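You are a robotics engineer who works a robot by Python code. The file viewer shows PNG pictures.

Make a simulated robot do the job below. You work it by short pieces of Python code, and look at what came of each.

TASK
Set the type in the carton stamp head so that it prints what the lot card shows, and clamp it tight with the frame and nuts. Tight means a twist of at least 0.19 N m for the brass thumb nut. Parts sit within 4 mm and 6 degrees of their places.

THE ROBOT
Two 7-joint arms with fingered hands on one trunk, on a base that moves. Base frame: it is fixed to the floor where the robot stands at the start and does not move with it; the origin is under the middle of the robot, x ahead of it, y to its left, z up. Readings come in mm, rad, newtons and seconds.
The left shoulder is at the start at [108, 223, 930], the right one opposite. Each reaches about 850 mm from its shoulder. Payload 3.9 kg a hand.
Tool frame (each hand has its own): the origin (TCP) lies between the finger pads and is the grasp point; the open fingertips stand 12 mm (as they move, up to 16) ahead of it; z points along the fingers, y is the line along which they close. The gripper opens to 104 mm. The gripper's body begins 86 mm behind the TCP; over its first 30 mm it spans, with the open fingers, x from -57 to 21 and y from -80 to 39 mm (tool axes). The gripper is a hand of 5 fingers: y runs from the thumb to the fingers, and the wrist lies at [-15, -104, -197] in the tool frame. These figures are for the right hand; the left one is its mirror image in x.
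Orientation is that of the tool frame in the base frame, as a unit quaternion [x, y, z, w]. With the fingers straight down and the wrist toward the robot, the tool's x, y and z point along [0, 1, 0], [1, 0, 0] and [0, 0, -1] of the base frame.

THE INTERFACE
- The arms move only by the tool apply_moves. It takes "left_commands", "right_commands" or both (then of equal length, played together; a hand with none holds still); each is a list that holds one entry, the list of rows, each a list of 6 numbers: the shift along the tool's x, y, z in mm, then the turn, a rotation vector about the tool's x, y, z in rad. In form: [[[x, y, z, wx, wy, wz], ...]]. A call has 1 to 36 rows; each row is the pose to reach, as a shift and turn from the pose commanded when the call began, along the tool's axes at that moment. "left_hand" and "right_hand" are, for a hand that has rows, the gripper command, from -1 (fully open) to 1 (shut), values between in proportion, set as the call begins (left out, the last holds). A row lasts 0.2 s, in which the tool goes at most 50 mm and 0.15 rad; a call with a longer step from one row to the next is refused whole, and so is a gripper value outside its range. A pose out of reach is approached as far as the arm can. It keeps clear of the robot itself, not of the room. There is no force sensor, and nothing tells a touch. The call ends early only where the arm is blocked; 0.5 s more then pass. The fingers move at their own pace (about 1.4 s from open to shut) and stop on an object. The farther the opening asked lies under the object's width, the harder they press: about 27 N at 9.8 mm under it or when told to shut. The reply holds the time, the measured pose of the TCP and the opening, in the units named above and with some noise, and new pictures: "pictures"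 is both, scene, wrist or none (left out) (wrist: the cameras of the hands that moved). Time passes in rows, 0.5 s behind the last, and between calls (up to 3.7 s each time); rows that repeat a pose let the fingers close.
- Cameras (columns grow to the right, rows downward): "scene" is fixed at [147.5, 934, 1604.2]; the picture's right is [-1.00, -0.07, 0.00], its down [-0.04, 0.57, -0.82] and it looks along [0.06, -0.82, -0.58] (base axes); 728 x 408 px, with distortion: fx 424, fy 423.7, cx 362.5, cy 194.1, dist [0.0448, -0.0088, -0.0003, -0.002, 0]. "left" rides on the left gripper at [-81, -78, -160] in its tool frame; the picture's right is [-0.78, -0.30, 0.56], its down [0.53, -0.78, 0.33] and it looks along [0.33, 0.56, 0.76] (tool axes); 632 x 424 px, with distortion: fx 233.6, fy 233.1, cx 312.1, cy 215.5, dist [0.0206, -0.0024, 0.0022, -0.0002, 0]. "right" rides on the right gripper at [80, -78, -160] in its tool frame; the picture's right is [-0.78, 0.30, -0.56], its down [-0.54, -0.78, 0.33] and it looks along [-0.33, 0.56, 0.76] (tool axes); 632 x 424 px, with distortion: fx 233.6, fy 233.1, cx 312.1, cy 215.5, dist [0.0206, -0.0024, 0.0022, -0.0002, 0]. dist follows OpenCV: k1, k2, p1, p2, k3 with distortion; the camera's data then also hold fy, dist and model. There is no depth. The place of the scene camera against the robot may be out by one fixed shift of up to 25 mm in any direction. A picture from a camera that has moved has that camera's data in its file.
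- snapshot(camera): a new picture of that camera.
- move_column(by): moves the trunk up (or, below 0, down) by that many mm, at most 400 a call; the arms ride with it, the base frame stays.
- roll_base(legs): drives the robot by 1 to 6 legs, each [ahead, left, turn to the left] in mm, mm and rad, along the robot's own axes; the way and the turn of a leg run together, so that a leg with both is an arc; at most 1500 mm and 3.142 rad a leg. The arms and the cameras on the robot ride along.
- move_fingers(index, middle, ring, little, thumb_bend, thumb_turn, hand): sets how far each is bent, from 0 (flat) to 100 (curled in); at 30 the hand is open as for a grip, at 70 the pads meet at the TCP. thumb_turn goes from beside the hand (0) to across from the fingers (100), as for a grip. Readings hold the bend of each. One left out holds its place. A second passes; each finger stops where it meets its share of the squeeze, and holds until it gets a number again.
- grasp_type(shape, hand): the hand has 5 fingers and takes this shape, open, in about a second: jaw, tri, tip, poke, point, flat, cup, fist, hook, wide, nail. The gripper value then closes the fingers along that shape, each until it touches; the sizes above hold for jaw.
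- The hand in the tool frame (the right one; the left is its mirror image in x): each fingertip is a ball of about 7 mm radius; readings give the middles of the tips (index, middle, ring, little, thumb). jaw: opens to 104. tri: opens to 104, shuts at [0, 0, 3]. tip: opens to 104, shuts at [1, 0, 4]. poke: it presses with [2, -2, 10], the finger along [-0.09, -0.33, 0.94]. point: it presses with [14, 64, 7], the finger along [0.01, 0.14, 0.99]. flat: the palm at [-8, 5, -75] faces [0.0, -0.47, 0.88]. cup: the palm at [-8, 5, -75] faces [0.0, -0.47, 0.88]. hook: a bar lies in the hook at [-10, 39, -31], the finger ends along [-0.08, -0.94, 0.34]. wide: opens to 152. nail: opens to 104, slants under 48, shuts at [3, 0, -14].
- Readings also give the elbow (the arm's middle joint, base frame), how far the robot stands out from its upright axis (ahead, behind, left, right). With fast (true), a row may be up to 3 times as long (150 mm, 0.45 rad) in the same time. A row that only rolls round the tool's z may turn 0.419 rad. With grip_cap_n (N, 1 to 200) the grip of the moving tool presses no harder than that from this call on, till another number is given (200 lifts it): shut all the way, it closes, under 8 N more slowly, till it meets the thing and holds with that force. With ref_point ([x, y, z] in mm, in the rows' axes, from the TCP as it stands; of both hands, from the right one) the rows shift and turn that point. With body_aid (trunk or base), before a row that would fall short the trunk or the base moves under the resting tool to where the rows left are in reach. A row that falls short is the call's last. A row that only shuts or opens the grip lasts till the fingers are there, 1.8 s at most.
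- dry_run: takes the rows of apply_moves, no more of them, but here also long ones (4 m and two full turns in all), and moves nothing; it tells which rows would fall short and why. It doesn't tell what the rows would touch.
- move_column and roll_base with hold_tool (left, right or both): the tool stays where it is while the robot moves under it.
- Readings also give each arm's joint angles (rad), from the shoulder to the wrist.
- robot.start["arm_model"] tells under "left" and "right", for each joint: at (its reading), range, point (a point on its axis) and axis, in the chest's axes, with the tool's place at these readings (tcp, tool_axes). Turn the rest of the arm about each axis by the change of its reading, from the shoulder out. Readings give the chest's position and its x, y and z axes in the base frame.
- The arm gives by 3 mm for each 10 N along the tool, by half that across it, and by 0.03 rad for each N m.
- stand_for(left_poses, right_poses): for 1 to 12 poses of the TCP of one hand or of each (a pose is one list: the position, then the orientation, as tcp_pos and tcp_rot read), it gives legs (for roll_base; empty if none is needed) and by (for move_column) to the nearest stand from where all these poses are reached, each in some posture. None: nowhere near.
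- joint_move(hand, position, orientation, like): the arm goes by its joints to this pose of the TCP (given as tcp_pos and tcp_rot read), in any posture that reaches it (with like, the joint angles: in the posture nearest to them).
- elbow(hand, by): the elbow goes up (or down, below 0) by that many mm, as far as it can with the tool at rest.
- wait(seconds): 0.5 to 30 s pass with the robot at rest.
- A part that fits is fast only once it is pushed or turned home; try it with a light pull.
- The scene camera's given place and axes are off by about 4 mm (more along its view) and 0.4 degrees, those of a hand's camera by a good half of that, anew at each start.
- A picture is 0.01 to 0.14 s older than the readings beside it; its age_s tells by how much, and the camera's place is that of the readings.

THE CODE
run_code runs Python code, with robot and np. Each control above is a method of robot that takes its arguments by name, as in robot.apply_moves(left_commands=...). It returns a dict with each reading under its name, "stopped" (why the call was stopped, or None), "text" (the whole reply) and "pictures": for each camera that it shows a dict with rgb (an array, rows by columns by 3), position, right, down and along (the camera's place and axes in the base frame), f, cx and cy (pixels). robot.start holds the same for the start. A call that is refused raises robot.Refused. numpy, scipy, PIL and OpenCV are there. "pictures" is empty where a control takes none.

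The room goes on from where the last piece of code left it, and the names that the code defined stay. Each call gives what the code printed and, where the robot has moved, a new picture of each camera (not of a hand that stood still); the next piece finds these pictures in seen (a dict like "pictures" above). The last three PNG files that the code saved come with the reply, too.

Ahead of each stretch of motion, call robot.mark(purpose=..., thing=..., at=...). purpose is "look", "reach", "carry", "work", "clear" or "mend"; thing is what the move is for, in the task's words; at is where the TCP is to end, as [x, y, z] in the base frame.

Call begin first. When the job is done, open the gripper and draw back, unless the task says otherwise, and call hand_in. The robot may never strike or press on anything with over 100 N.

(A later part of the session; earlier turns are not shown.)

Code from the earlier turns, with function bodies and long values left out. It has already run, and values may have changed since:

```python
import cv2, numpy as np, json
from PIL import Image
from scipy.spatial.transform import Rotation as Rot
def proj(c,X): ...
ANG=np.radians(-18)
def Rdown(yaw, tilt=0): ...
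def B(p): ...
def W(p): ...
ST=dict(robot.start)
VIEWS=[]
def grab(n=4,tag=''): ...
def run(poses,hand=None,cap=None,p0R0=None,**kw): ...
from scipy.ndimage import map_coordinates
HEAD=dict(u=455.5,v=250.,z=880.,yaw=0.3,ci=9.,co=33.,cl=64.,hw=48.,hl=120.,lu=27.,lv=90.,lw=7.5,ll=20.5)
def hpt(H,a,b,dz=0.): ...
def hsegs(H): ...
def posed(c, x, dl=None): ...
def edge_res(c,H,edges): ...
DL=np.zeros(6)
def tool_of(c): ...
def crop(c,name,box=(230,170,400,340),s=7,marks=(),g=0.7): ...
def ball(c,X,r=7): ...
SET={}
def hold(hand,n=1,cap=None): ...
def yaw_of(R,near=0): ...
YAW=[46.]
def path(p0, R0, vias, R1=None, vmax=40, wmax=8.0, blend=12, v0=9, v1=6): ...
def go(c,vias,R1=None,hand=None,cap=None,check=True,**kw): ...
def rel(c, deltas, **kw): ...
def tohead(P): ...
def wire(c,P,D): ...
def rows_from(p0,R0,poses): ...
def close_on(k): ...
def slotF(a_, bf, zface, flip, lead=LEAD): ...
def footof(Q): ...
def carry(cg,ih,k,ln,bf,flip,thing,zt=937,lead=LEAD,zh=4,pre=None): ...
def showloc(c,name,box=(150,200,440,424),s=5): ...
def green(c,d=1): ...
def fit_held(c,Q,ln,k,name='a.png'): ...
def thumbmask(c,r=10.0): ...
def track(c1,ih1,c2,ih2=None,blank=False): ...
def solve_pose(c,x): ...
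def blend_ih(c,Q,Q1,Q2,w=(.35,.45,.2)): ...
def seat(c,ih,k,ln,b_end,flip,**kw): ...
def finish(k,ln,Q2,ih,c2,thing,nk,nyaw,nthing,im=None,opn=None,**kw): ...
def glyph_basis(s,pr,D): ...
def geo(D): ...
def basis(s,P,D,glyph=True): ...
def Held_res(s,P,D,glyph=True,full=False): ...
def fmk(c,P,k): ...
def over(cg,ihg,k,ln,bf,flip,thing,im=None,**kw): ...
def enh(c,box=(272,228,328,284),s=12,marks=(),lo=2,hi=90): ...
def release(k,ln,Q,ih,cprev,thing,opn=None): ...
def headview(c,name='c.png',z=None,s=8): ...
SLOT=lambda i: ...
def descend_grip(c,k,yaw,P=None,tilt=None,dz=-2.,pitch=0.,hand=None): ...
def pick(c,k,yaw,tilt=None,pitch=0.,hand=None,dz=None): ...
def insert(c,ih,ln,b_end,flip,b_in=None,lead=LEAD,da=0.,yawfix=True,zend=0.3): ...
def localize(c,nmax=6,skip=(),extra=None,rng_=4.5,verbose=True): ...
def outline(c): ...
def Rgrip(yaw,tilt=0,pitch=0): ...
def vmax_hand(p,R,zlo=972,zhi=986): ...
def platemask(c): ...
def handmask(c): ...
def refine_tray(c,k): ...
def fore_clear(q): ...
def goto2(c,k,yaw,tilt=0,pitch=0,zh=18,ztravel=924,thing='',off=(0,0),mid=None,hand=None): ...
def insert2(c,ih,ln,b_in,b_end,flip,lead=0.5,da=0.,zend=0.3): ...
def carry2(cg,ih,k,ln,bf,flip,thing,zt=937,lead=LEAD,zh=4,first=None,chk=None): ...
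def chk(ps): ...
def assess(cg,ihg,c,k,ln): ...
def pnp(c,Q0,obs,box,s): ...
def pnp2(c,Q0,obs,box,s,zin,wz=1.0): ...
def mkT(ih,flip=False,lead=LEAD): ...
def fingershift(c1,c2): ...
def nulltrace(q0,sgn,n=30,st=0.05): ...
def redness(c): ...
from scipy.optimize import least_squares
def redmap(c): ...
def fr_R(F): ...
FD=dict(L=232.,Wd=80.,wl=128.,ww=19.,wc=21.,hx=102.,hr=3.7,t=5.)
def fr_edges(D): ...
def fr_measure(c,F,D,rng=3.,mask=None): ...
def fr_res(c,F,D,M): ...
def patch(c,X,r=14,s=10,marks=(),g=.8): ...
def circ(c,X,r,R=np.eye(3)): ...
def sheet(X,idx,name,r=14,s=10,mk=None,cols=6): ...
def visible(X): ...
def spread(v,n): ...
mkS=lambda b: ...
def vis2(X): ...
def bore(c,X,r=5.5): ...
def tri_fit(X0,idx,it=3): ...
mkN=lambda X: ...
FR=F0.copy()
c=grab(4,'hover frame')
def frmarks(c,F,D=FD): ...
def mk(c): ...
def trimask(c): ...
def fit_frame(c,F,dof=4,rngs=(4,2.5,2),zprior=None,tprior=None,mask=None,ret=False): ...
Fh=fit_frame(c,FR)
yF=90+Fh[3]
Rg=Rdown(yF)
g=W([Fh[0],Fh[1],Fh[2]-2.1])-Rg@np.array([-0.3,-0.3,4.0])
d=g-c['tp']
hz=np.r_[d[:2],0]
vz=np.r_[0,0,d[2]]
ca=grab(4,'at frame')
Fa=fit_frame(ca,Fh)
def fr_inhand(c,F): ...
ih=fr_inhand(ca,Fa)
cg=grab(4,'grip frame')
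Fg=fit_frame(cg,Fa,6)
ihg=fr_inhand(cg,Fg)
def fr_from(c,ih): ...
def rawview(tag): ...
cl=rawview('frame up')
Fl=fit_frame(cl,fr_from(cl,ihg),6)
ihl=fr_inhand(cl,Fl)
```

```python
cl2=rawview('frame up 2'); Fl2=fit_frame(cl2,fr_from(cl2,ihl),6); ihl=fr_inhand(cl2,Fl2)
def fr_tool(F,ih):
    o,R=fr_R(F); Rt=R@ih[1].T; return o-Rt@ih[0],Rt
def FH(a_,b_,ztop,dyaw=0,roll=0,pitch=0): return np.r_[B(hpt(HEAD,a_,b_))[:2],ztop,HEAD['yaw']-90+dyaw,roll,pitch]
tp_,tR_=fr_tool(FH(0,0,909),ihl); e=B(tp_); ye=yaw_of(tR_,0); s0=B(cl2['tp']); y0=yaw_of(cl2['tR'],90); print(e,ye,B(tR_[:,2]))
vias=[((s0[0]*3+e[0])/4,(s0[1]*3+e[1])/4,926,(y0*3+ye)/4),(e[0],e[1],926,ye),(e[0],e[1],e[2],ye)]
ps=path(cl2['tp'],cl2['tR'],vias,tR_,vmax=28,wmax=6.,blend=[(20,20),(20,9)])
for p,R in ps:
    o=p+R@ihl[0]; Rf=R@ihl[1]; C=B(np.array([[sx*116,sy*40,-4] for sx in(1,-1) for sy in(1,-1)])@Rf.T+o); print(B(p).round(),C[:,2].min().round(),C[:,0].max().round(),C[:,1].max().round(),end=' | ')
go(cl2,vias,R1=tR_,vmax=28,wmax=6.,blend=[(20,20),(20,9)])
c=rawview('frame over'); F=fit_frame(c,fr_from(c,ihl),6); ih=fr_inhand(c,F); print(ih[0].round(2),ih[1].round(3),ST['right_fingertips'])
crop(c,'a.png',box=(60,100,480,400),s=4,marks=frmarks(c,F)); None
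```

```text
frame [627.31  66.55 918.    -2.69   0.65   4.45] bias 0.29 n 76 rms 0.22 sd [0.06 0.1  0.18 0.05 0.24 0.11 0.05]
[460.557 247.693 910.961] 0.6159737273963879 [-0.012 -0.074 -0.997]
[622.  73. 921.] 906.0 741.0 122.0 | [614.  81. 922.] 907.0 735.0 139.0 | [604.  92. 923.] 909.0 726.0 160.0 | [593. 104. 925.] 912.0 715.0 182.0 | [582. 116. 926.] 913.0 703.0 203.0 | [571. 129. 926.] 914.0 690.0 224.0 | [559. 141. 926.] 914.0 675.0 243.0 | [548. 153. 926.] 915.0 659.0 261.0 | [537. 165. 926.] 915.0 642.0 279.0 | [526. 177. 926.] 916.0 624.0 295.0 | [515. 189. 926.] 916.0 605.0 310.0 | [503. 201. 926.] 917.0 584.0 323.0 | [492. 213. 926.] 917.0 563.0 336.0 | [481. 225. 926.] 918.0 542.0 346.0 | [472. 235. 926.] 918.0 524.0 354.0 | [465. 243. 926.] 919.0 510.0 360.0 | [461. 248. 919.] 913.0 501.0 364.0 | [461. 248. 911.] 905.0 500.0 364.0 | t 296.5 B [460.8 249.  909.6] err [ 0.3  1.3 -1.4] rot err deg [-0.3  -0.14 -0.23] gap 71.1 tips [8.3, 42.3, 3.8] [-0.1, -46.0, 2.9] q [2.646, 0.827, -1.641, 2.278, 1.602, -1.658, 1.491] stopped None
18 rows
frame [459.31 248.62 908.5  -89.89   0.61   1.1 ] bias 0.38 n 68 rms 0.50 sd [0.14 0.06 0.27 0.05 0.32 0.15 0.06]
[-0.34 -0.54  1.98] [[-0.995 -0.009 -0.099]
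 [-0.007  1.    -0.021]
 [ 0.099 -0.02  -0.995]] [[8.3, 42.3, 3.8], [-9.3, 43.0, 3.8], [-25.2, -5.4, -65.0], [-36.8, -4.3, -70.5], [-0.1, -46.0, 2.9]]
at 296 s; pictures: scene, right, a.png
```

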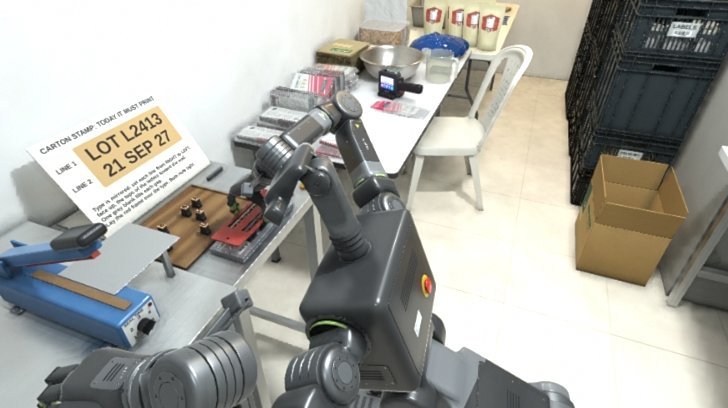

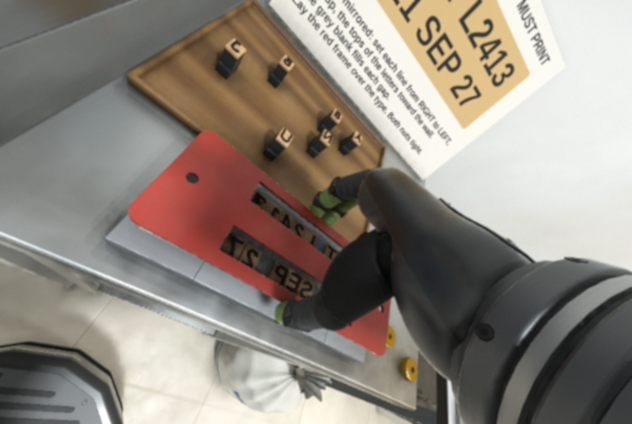

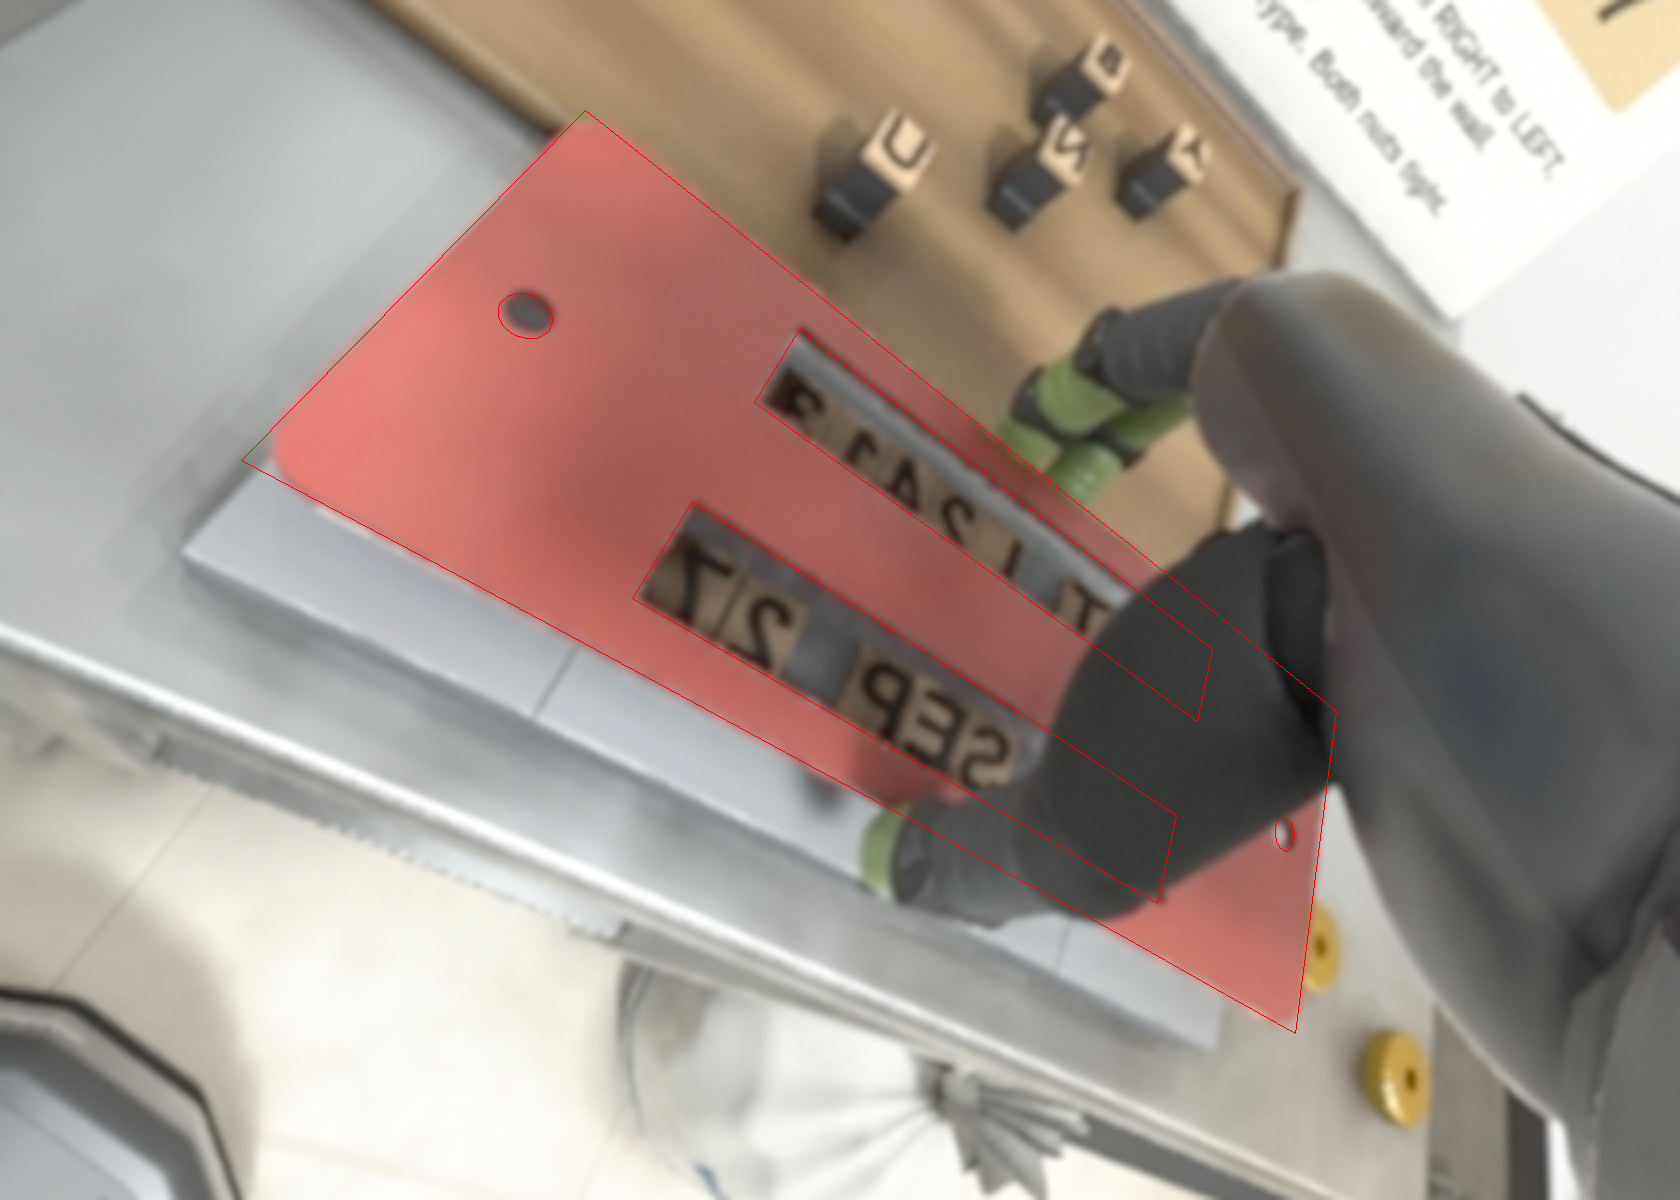

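```python
def fr_measure(c,F,D,rng=3.,mask=None):
    o,R=fr_R(F); img=(c['rgb'].astype(float)/255)**1.0; out=[]
    for i,(nm,p,n) in enumerate(fr_edges(D)):
        X=o+R@np.r_[p,0]; N=R@np.r_[n,0]; facing=(c['position']-X)@N>0
        if (X-c['position'])@c['along']<40: continue
        uv=proj(c,X); tn=proj(c,X+np.cross(R[:,2],N))-uv; sc=np.linalg.norm(tn); tn/=sc; nn=np.array([tn[1],-tn[0]])
        if nn@(proj(c,X+N)-uv)<0: nn=-nn
        if not(8<uv[0]<624 and 8<uv[1]<416): continue
        s=np.arange(-rng-2,rng+2.01,.25); P=uv+s[:,None]*nn
        if mask is not None and mask[np.clip(P[:,1].round().astype(int),0,423),np.clip(P[:,0].round().astype(int),0,631)].any(): continue
        rgb=np.mean([np.stack([map_coordinates(img[...,k],[P[:,1]+t*tn[1],P[:,0]+t*tn[0]],order=1) for k in range(3)],1) for t in (-1.5,-.5,.5,1.5)],0)
        A=rgb[:4].mean(0); Bc=rgb[-4:].mean(0)
        if A[0]<1.45*A[1] or A[0]<0.25: continue
        # amount of the top's red: unmix against the background's colour and black (the walls are dark)
        Mx=np.stack([A,Bc+1e-3],1); cs=A@Bc/np.linalg.norm(A)/np.linalg.norm(Bc)
        if cs>0.975: continue
        f=np.linalg.lstsq(Mx,rgb.T,rcond=None)[0][0]
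        k=np.where((f[:-1]>=.5)&(f[1:]<.5))[0]
        if len(k)!=1: continue
        k=k[0]; s0=s[k]+.25*(f[k]-.5)/(f[k]-f[k+1])
        if abs(s0)>rng: continue
        out.append((i,facing,uv+s0*nn,nn))
    return out
def fit_frame(c,F,dof=6,rngs=(4,2.5,1.5),mask=None,tp=None,show=True):
    F=F.copy(); mask=trimask(c) if mask is None else mask; D=dict(FD); F00=F.copy()
    for rg in rngs:
        M=fr_measure(c,F,FD,rg,mask)
        def f(x):
            D['t']=x[-2]; G=np.r_[x[:dof],F[dof:]]; r=fr_res(c,G,D,M)+x[-1]
            pr=[(x[-1]-FB[0])*3.,(x[-2]-FB[1])*1.]
            if tp: pr+=list((G[4:6]-F00[4:6])/np.array(tp)*0.25)
            return np.r_[r,pr]
        s=least_squares(f,np.r_[F[:dof],FB[1],FB[0]],loss='soft_l1',f_scale=.3); F=np.r_[s.x[:dof],F[dof:]]
    C=np.linalg.inv(s.jac.T@s.jac)*0.25**2; c['fM']=M; c['fres']=s.fun
    if show: print('frame',F.round(2),'t,bias',s.x[-2:].round(2),'n',len(M),'rms %.2f'%np.sqrt(np.mean(s.fun**2)),'sd',np.sqrt(np.diag(C))[:dof].round(2))
    return F
FB=[0.1,0.5]
# calibrate the biases on the views where the frame lay flat
for v,F_ in ((VIEWS[-6],Fh),(ca,Fa),(cg,Fg)):
    print(v['tag']); fit_frame(v,np.r_[F_[:4],0,0],6); fit_frame(v,np.r_[F_[:4],0,0],4)
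fit_frame(cl2,Fl2); F=fit_frame(c,F)
im=crop(c,None,box=(60,100,480,400),s=4,marks=[m[2] for m in c['fM']]); Image.fromarray(im).save('a.png')
```

```text
hover frame
frame [626.26  66.31 875.73  -2.69   0.49  -0.19] t,bias [1.23 0.08] n 98 rms 0.13 sd [0.06 0.08 0.22 0.05 0.17 0.11]
frame [626.33  66.2  876.07  -2.64   0.     0.  ] t,bias [1.31 0.04] n 97 rms 0.15 sd [0.05 0.06 0.17 0.03]
at frame
frame [626.61  66.76 876.23  -2.74   0.49  -0.26] t,bias [1.21 0.06] n 78 rms 0.15 sd [0.06 0.08 0.19 0.04 0.17 0.1 ]
frame [626.72  66.63 876.61  -2.68   0.     0.  ] t,bias [ 1.4  -0.02] n 78 rms 0.18 sd [0.04 0.06 0.17 0.03]
grip frame
frame [626.58  66.84 876.22  -2.67   0.38  -0.25] t,bias [1.08 0.05] n 77 rms 0.17 sd [0.06 0.08 0.2  0.04 0.16 0.1 ]
frame [626.67  66.76 876.56  -2.6    0.     0.  ] t,bias [ 1.48 -0.06] n 76 rms 0.18 sd [0.04 0.06 0.18 0.03]
frame [627.4   66.49 918.69  -2.66   0.76   4.66] t,bias [1.07 0.02] n 86 rms 0.18 sd [0.05 0.09 0.23 0.04 0.18 0.1 ]
frame [459.15 248.62 909.01 -89.87   0.39   1.26] t,bias [0.62 0.1 ] n 66 rms 0.22 sd [0.1  0.06 0.22 0.04 0.24 0.12]
at 296 s; pictures: a.png
```

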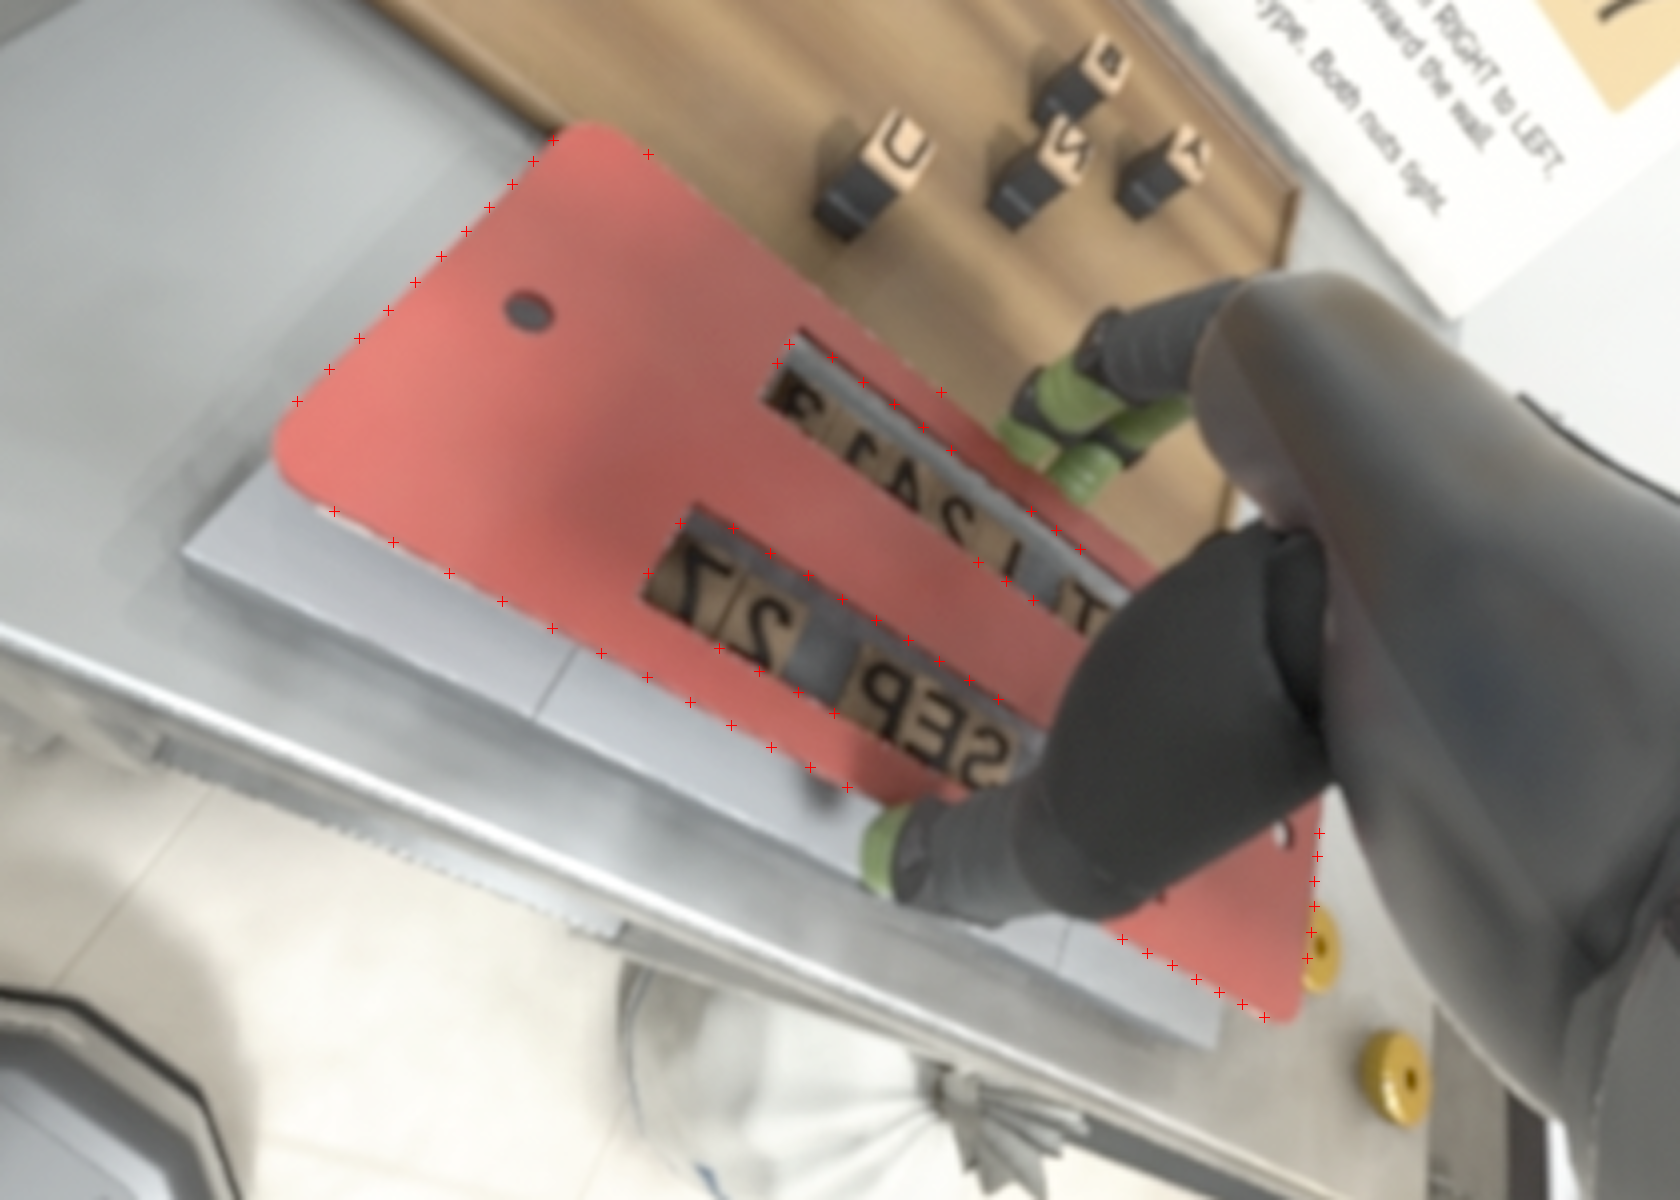

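```python
FB=[0.05,1.1]
def framemask(c,F,dil=3):
    m=np.zeros((424,632),np.uint8); o,R=fr_R(F)
    P=np.vstack([proj(c,np.array([[x,sy*40,z] for x in np.linspace(-116,116,9) for sy in (1,-1)])@R.T+o) for z in (0,-4)])
    cv2.fillConvexPoly(m,cv2.convexHull(P.round().astype(np.int32)),1); return cv2.dilate(m,np.ones((2*dil+1,2*dil+1),np.uint8))>0
def look_frame(ih,tag,c=None):
    if c is None: c=rawview(tag)
    F=fit_frame(c,fr_from(c,ih),show=False); ih=fr_inhand(c,F)
    c=localize(c,extra=framemask(c,F)|trimask(c),nmax=6); F=fr_from(c,ih)
    o,R=fr_R(F); Fb=F.copy(); Fb[4]-=0.45; Fb[5]+=0.24; Fb[2]+=0.3; Fb[:2]+=[0.1,-0.07]
    ih2=fr_inhand(c,Fb); o,R=fr_R(Fb)
    print('frame a,b',tohead(Fb).round(2),'top dz %.2f'%(Fb[2]-HEAD['z']),'dyaw %.2f'%(Fb[3]-HEAD['yaw']+90),'roll,pitch',Fb[4:].round(2),'holes',[np.r_[tohead(B(o+R@[s*102,0,0])),(o+R@[s*102,0,0])[2]-HEAD['z']].round(2).tolist() for s in(-1,1)],'ih',ih2[0].round(2))
    return c,Fb,ih2
c,F,IHF=look_frame(fr_inhand(c,F),'',c)
print([(e[0],round(e[4],2)) for e in c['edges']])
def headmarks(c):
    t=np.linspace(-120,120,13); return [proj(c,hpt(HEAD,np.r_[t*0-48,t*0+48],np.r_[t,t[::-1]]))]+[circ(c,hpt(HEAD,0,b_,16.5),2.2) for b_ in(102,-102)]
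crop(c,'a.png',box=(90,110,410,380),s=5,marks=headmarks(c)+[fmk(c,P,j) for j,P in SET.items()]); None
```

```text
loc n [21, 15, 16, 9, 10] 0 0 rms 0.62 x [ 0.3  0.1 -1.1 -0.7 -0.3 -0.5] tool [460.11 249.21 909.44] yaw 0.47 z axis [-0.009 -0.081 -0.997] read [460.8 249.  909.6]
frame a,b [-0.34  1.33] top dz 30.99 dyaw -0.20 roll,pitch [-0.02  1.54] holes [[0.01, 103.3, 33.73], [-0.7, -100.63, 28.26]] ih [-0.5  -0.62  0.91]
[]
at 296 s; pictures: a.png
```

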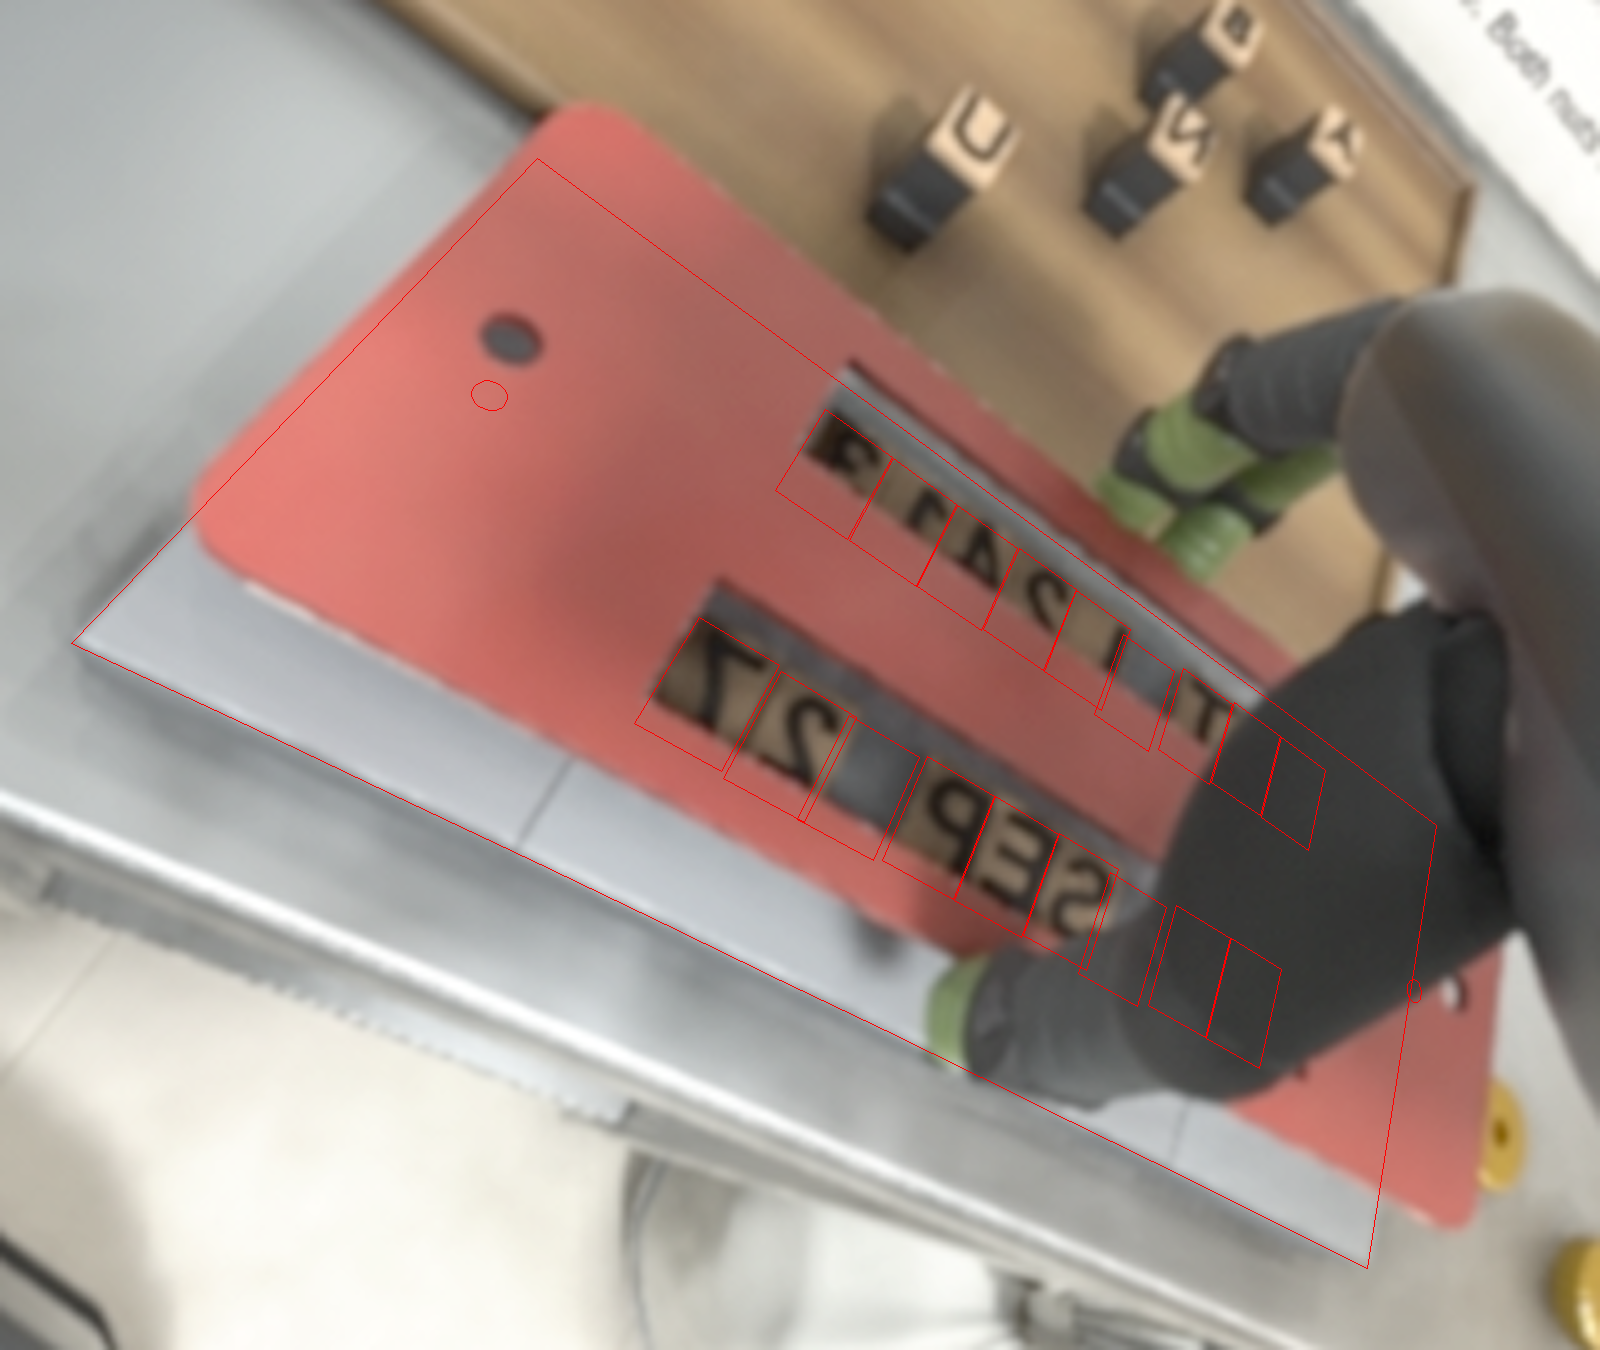

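```python
_hsegs=hsegs
def hsegs(H):
    S=_hsegs(H)
    if NEAR[0]:
        for j,b0 in enumerate((92,68,36,12,-62,-90,-115)): S.append((f'near{j}',(-H['hw'],b0),(-H['hw'],b0+23),(-1,0)))
        for e in (1,-1): S.append((f'seam{e}_n',(-46.5,e*H['cl']),(-40.5,e*H['cl']),(0,1))); S.append((f'endd{e}',(-46,e*120),(-39,e*120),(0,e)))
    return S
NEAR=[True]
_hm=handmask
handmask=lambda c:(trimask(c) if abs(c['tips'][0][1])>35 else _hm(c))
c.pop('x0',None)
c,F,IHF=look_frame(IHF,'',c); print([(e[0],round(e[4],2)) for e in c['edges']],edge_res(c,HEAD,c['edges']).round(1))
```

```text
loc n [21, 15, 16, 9, 10] 8 1 rms 0.56 x [-0.1  0.4 -0.9 -0.7 -0.5 -1. ] tool [459.7  249.31 909.63] yaw 0.44 z axis [-0.009 -0.081 -0.997] read [460.8 249.  909.6]
frame a,b [-0.76  1.43] top dz 31.18 dyaw -0.23 roll,pitch [-0.01  1.54] holes [[-0.35, 103.39, 33.92], [-1.17, -100.53, 28.44]] ih [-0.5  -0.62  0.91]
[('near0', 0.31), ('near1', 0.31), ('near2', 0.37), ('near3', 0.35), ('near5', 0.28), ('near6', 0.24), ('seam1_n', 0.29), ('endd1', 0.29)] [ 0.3  0.7 -0.5 -0.5  0.4  0.4  0.5 -0.4]
at 296 s; pictures: none, as the robot has not moved
```

```python
def frgo(c,ih,specs):
    ps=[fr_tool(FH(*s[:2],HEAD['z']+s[2],*s[3:]),ih) for s in specs]; run(ps,p0R0=(c['tp'],c['tR'])); YAW[0]=0.
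def frshow(c,F,name='a.png'):
    mk=headmarks(c)+frmarks(c,F)
    a1=crop(c,None,box=(165,165,345,320),s=6,g=.55); a2=crop(c,None,box=(165,165,345,320),s=6,g=.55,marks=mk)
    a3=crop(c,None,box=(330,280,400,357),s=6,g=.55); a4=crop(c,None,box=(330,280,400,357),s=6,g=.55,marks=mk)
    a5=np.vstack([a3,a4]); a5=np.pad(a5,((0,a1.shape[0]-a5.shape[0]),(0,0),(0,0)))
    Image.fromarray(np.hstack([a1,a5])).save(name); Image.fromarray(a2).save('b.png')
frgo(c,IHF,[(0,-0.3,27),(0,-0.3,23.2)])
c,F,IHF=look_frame(IHF,'frame low'); frshow(c,F)
```

```text
t 297.2 B [461.7 248.2 902. ] err [1.2 0.6 0.4] rot err deg [0.48 0.25 0.29] gap 72.2 tips [9.0, 41.7, 3.7] [-0.1, -46.0, 2.9] q [2.632, 0.824, -1.651, 2.286, 1.585, -1.658, 1.485] stopped None
loc n [21, 15, 16, 9, 10] 8 1 rms 0.54 x [ 0.5  0.1 -1.  -1.3  0.1 -0.4] tool [460.26 247.88 901.77] yaw 0.96 z axis [-0.01  -0.102 -0.995] read [461.7 248.2 902. ]
frame a,b [-0.43 -0.04] top dz 23.58 dyaw 0.42 roll,pitch [-0.51  0.01] holes [[-1.17, 101.96, 23.6], [0.32, -102.04, 23.55]] ih [-0.53 -0.85  0.68]
at 297 s; pictures: scene, right, a.png, b.png
```

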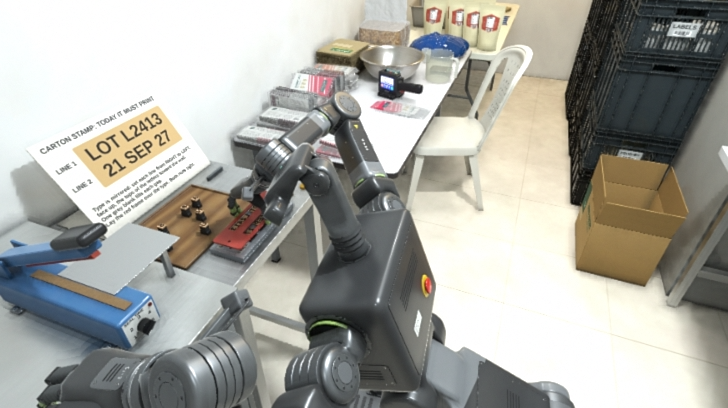

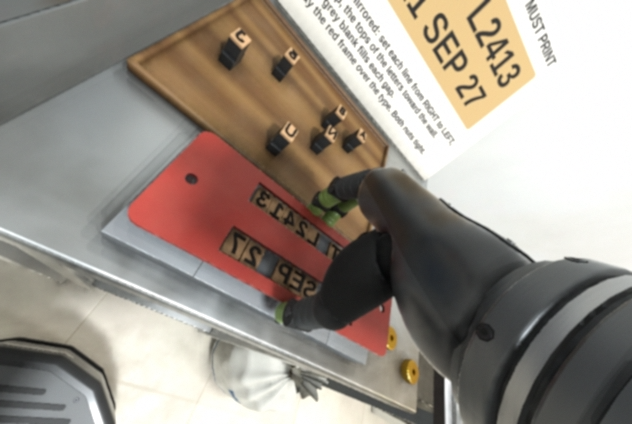

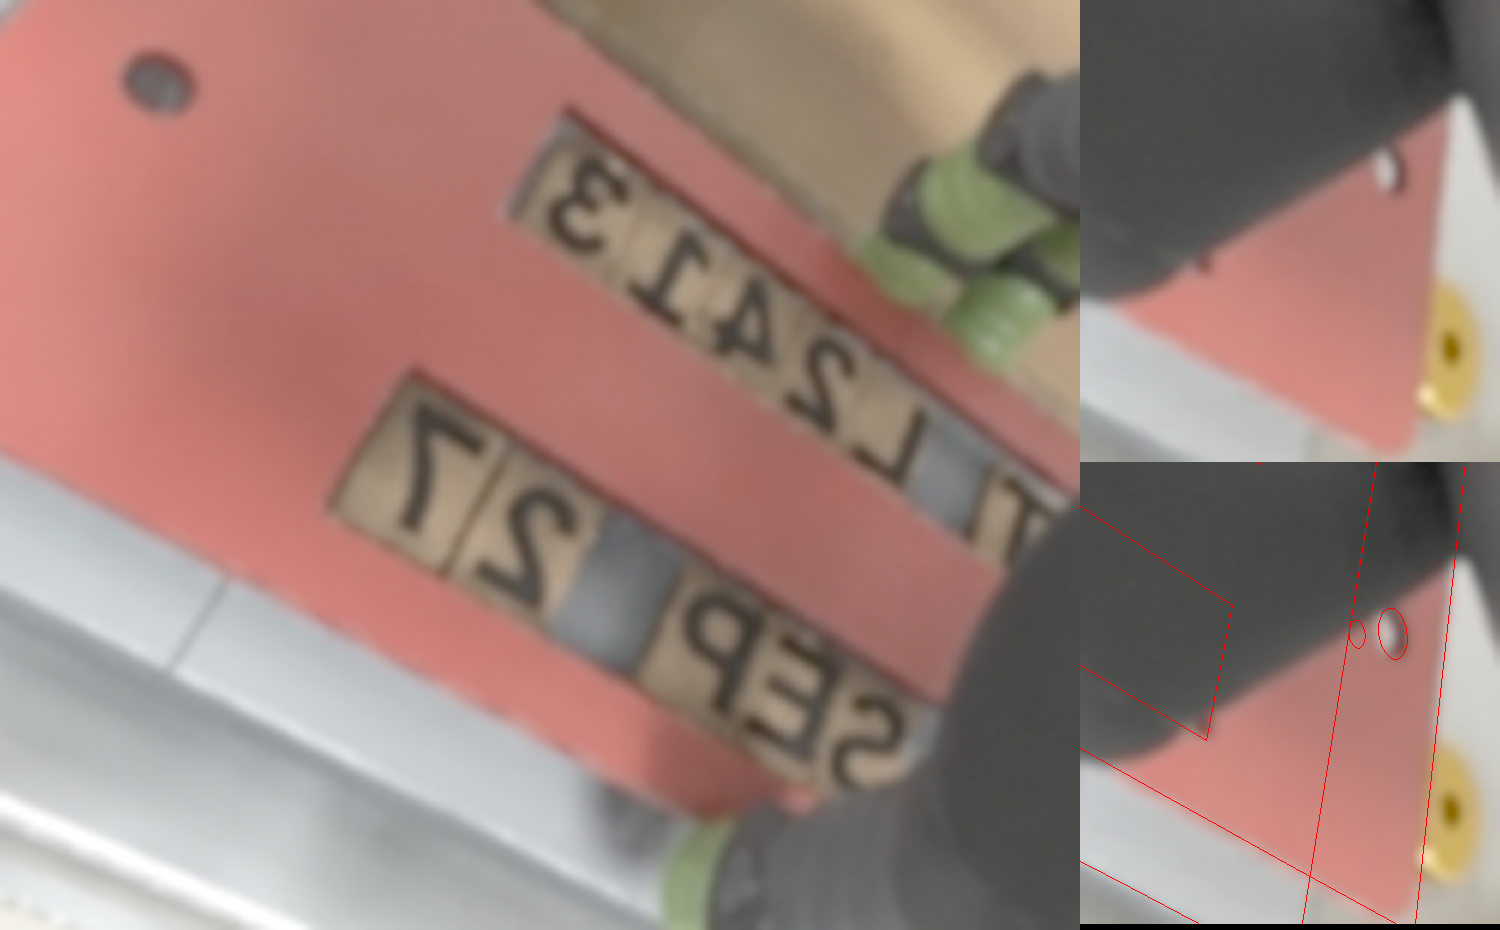

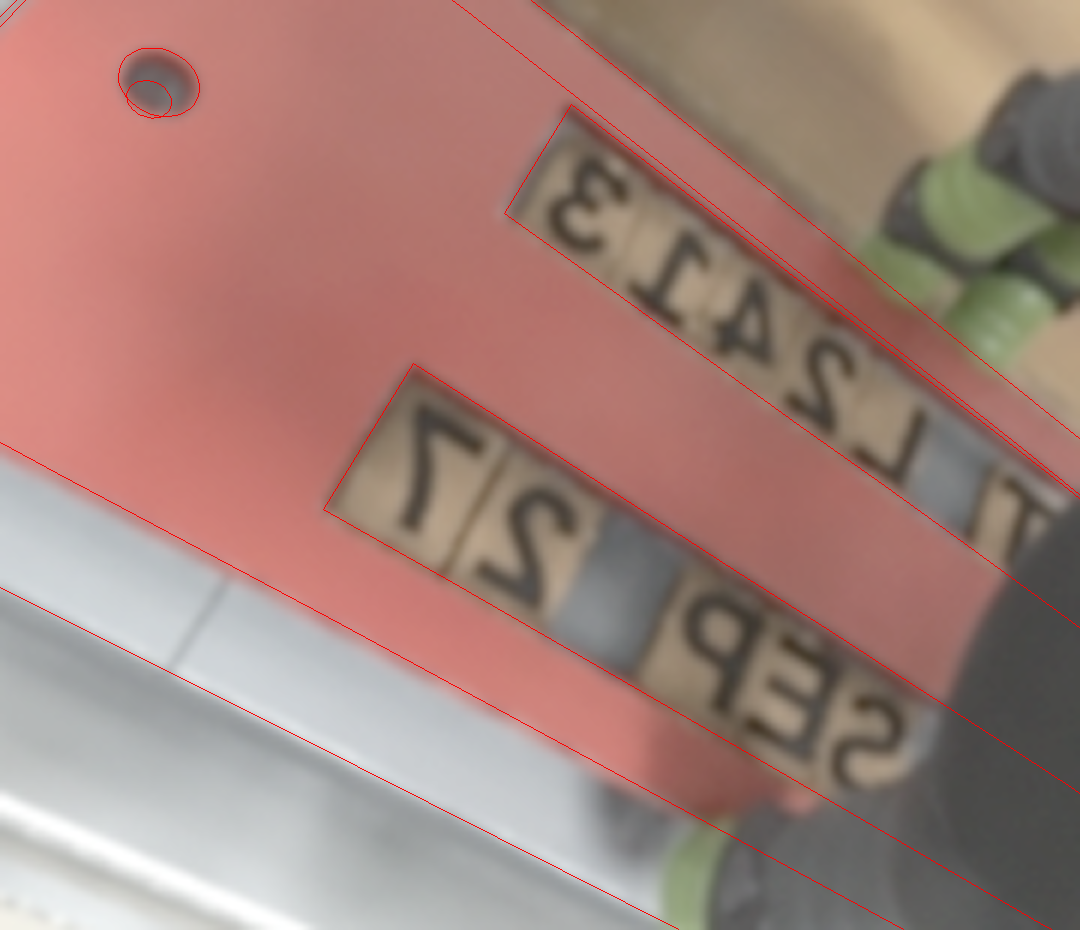

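```python
frgo(c,IHF,[(0.05,-0.25,23,0.03,0.2),(0.05,-0.25,21.3,0.03,0.2),(0.05,-0.25,18.3,0.03,0.2)])
IHp=IHF; c,F,IHF=look_frame(IHF,'frame in'); frshow(c,F); print('in-hand change',(IHF[0]-IHp[0]).round(2),np.degrees(Rot.from_matrix(IHF[1]@IHp[1].T).as_rotvec()).round(2))
```

```text
t 298.2 B [461.6 246.9 897.4] err [ 0.9 -0.7  0.9] rot err deg [-0.13 -0.16  0.  ] gap 72.5 tips [9.0, 41.7, 3.7] [-0.1, -46.0, 2.9] q [2.625, 0.82, -1.66, 2.307, 1.557, -1.658, 1.513] stopped None
loc n [21, 15, 16, 9, 10] 7 1 rms 0.55 x [-0.7 -0.4 -0.2 -0.8 -0.7 -2.1] tool [461.13 247.81 896.59] yaw 0.47 z axis [ 0.005 -0.106 -0.994] read [461.6 246.9 897.4]
frame a,b [0.56 0.12] top dz 18.24 dyaw -0.13 roll,pitch [ 1.58 -1.36] holes [[0.8, 102.1, 15.83], [0.32, -101.85, 20.65]] ih [-0.29 -0.74  0.8 ]
in-hand change [0.25 0.11 0.12] [-1.16 -1.12  0.16]
at 298 s; pictures: scene, right, a.png, b.png
```

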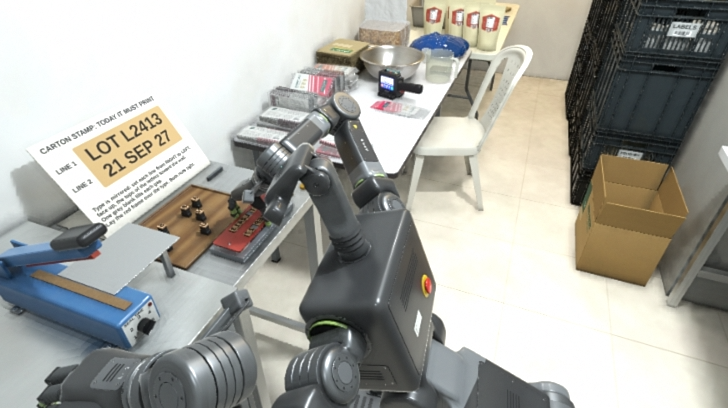

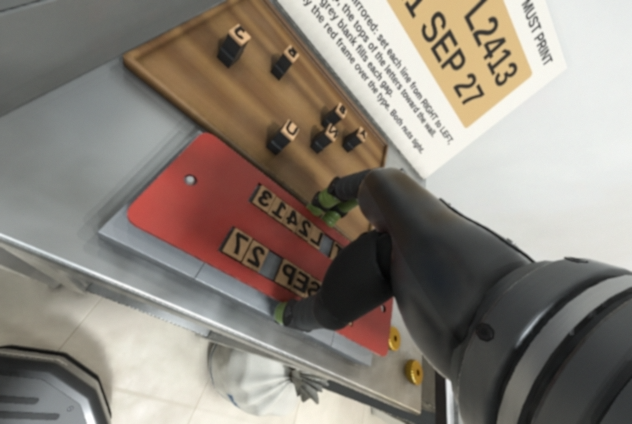

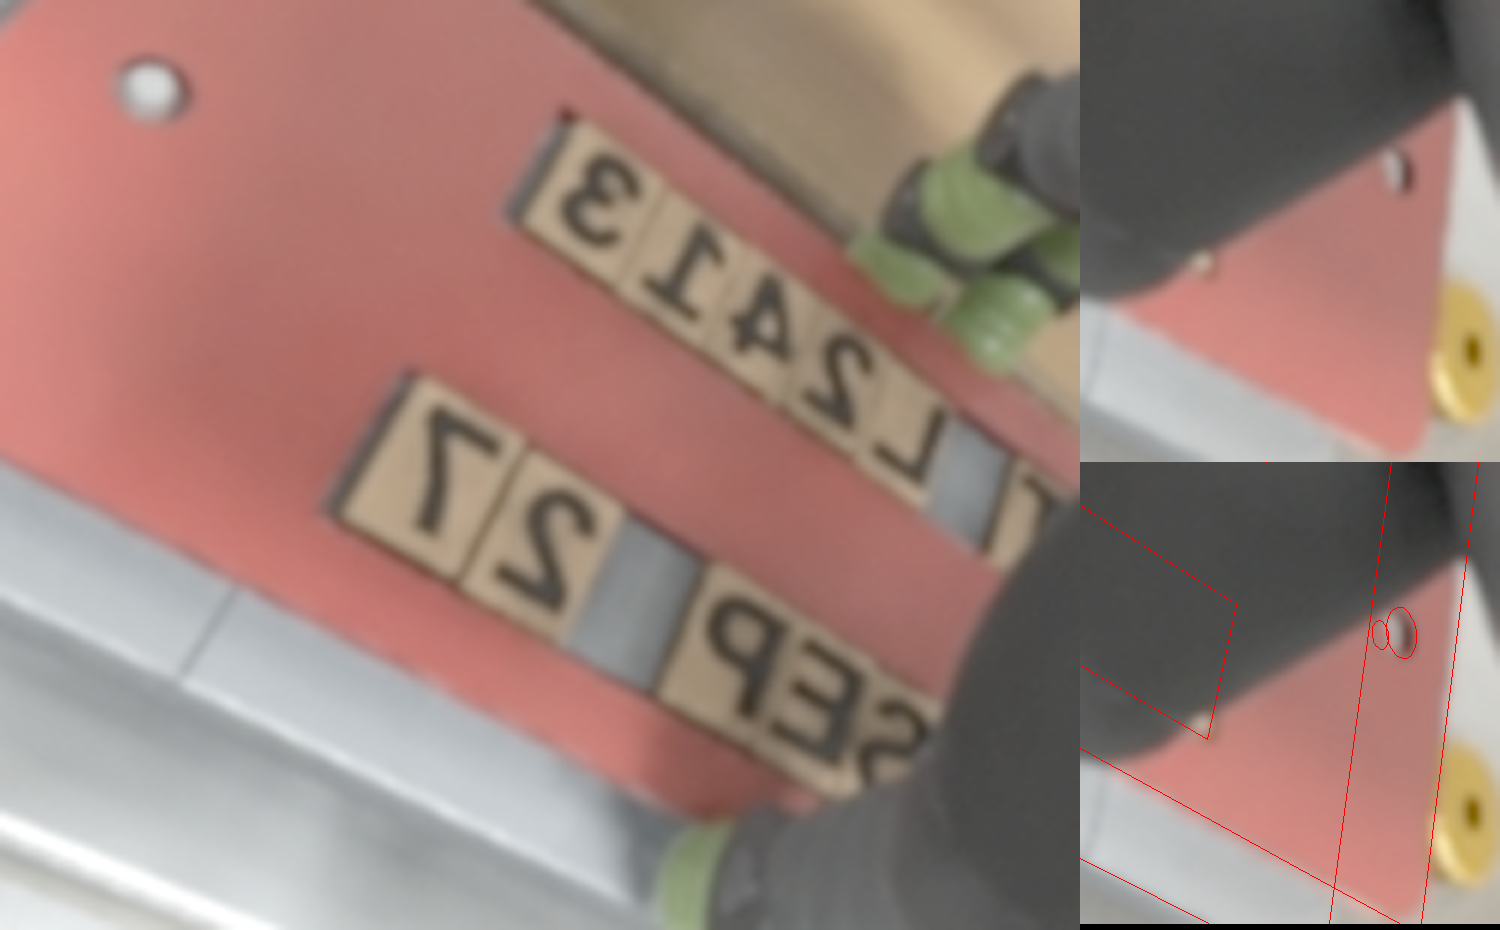

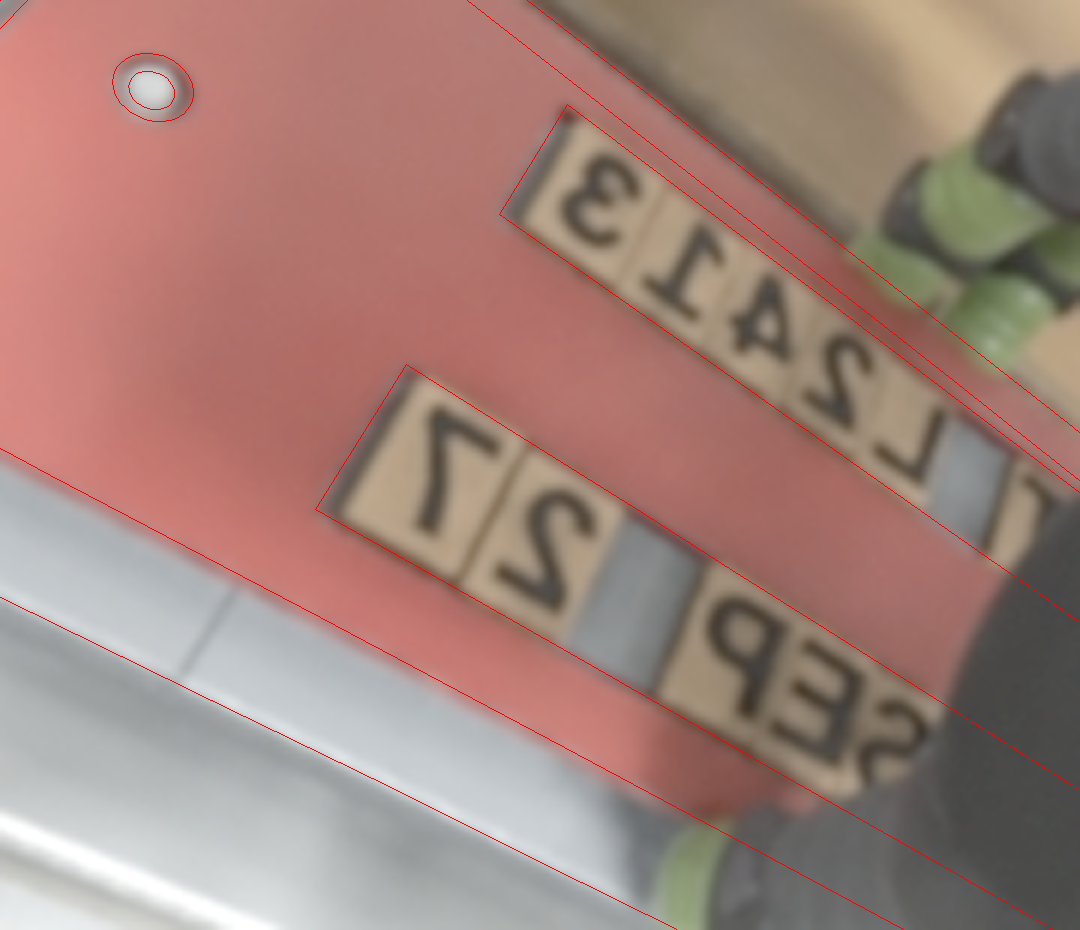

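```python
_fr_measure=fr_measure; OUTER=[True]
def fr_measure(c,F,D,rng=3.,mask=None):
    M=_fr_measure(c,F,D,rng,mask); E=fr_edges(D)
    return [m for m in M if E[m[0]][0] in('side','end')] if OUTER[0] else M
cprev=[v for v in VIEWS if v['tag']=='frame low'][-1]
_,Fp,IHp=look_frame(IHp,'',cprev); c,F,IHF=look_frame(IHF,'',c)
print('in-hand change',(IHF[0]-IHp[0]).round(2),np.degrees(Rot.from_matrix(IHF[1]@IHp[1].T).as_rotvec()).round(2))
rel(c,[(-0.35,-0.7,0),(-0.35,-0.7,-1.0)])
c,F,IHF=look_frame(IHF,'frame in'); frshow(c,F); print('in-hand change',(IHF[0]-IHp[0]).round(2),np.degrees(Rot.from_matrix(IHF[1]@IHp[1].T).as_rotvec()).round(2))
```

```text
loc n [21, 15, 16, 9, 10] 9 2 rms 0.53 x [ 0.5  0.1 -1.  -1.3  0.3 -0.4] tool [460.25 247.87 901.81] yaw 0.96 z axis [-0.011 -0.102 -0.995] read [461.7 248.2 902. ]
frame a,b [-0.88 -0.48] top dz 24.66 dyaw 0.65 roll,pitch [-1.75  0.85] holes [[-2.04, 101.5, 26.17], [0.27, -102.46, 23.14]] ih [-1.07 -1.32 -0.3 ]
loc n [21, 15, 16, 9, 10] 6 0 rms 0.53 x [-0.7 -0.5 -0.  -0.6 -0.3 -1.8] tool [461.14 247.75 896.69] yaw 0.49 z axis [ 0.004 -0.106 -0.994] read [461.6 246.9 897.4]
frame a,b [ 0.09 -0.42] top dz 19.14 dyaw 0.16 roll,pitch [-0.17 -0.45] holes [[-0.19, 101.57, 18.34], [0.38, -102.42, 19.94]] ih [-0.85 -1.21  0.06]
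in-hand change [0.22 0.11 0.36] [-0.69 -1.05  0.1 ]
t 298.9 B [461.1 246.5 895.8] err [ 0.3 -0.5  0.1] rot err deg [0.11 0.01 0.09] gap 72.5 tips [9.0, 41.7, 3.7] [-0.1, -46.0, 2.9] q [2.625, 0.824, -1.66, 2.311, 1.557, -1.658, 1.515] stopped None
loc n [21, 15, 16, 9, 10] 7 0 rms 0.54 x [-0.2  1.2 -0.1 -0.4  0.1  0.3] tool [460.64 247.19 896.08] yaw 0.5 z axis [ 0.005 -0.104 -0.995] read [461.1 246.5 895.8]
frame a,b [-0.4  -0.91] top dz 18.64 dyaw 0.15 roll,pitch [-0.21 -0.08] holes [[-0.67, 101.08, 18.5], [-0.14, -102.91, 18.79]] ih [-0.81 -1.21 -0.06]
in-hand change [0.27 0.11 0.24] [-0.61 -0.79  0.11]
at 299 s; pictures: scene, a.png, b.png
```

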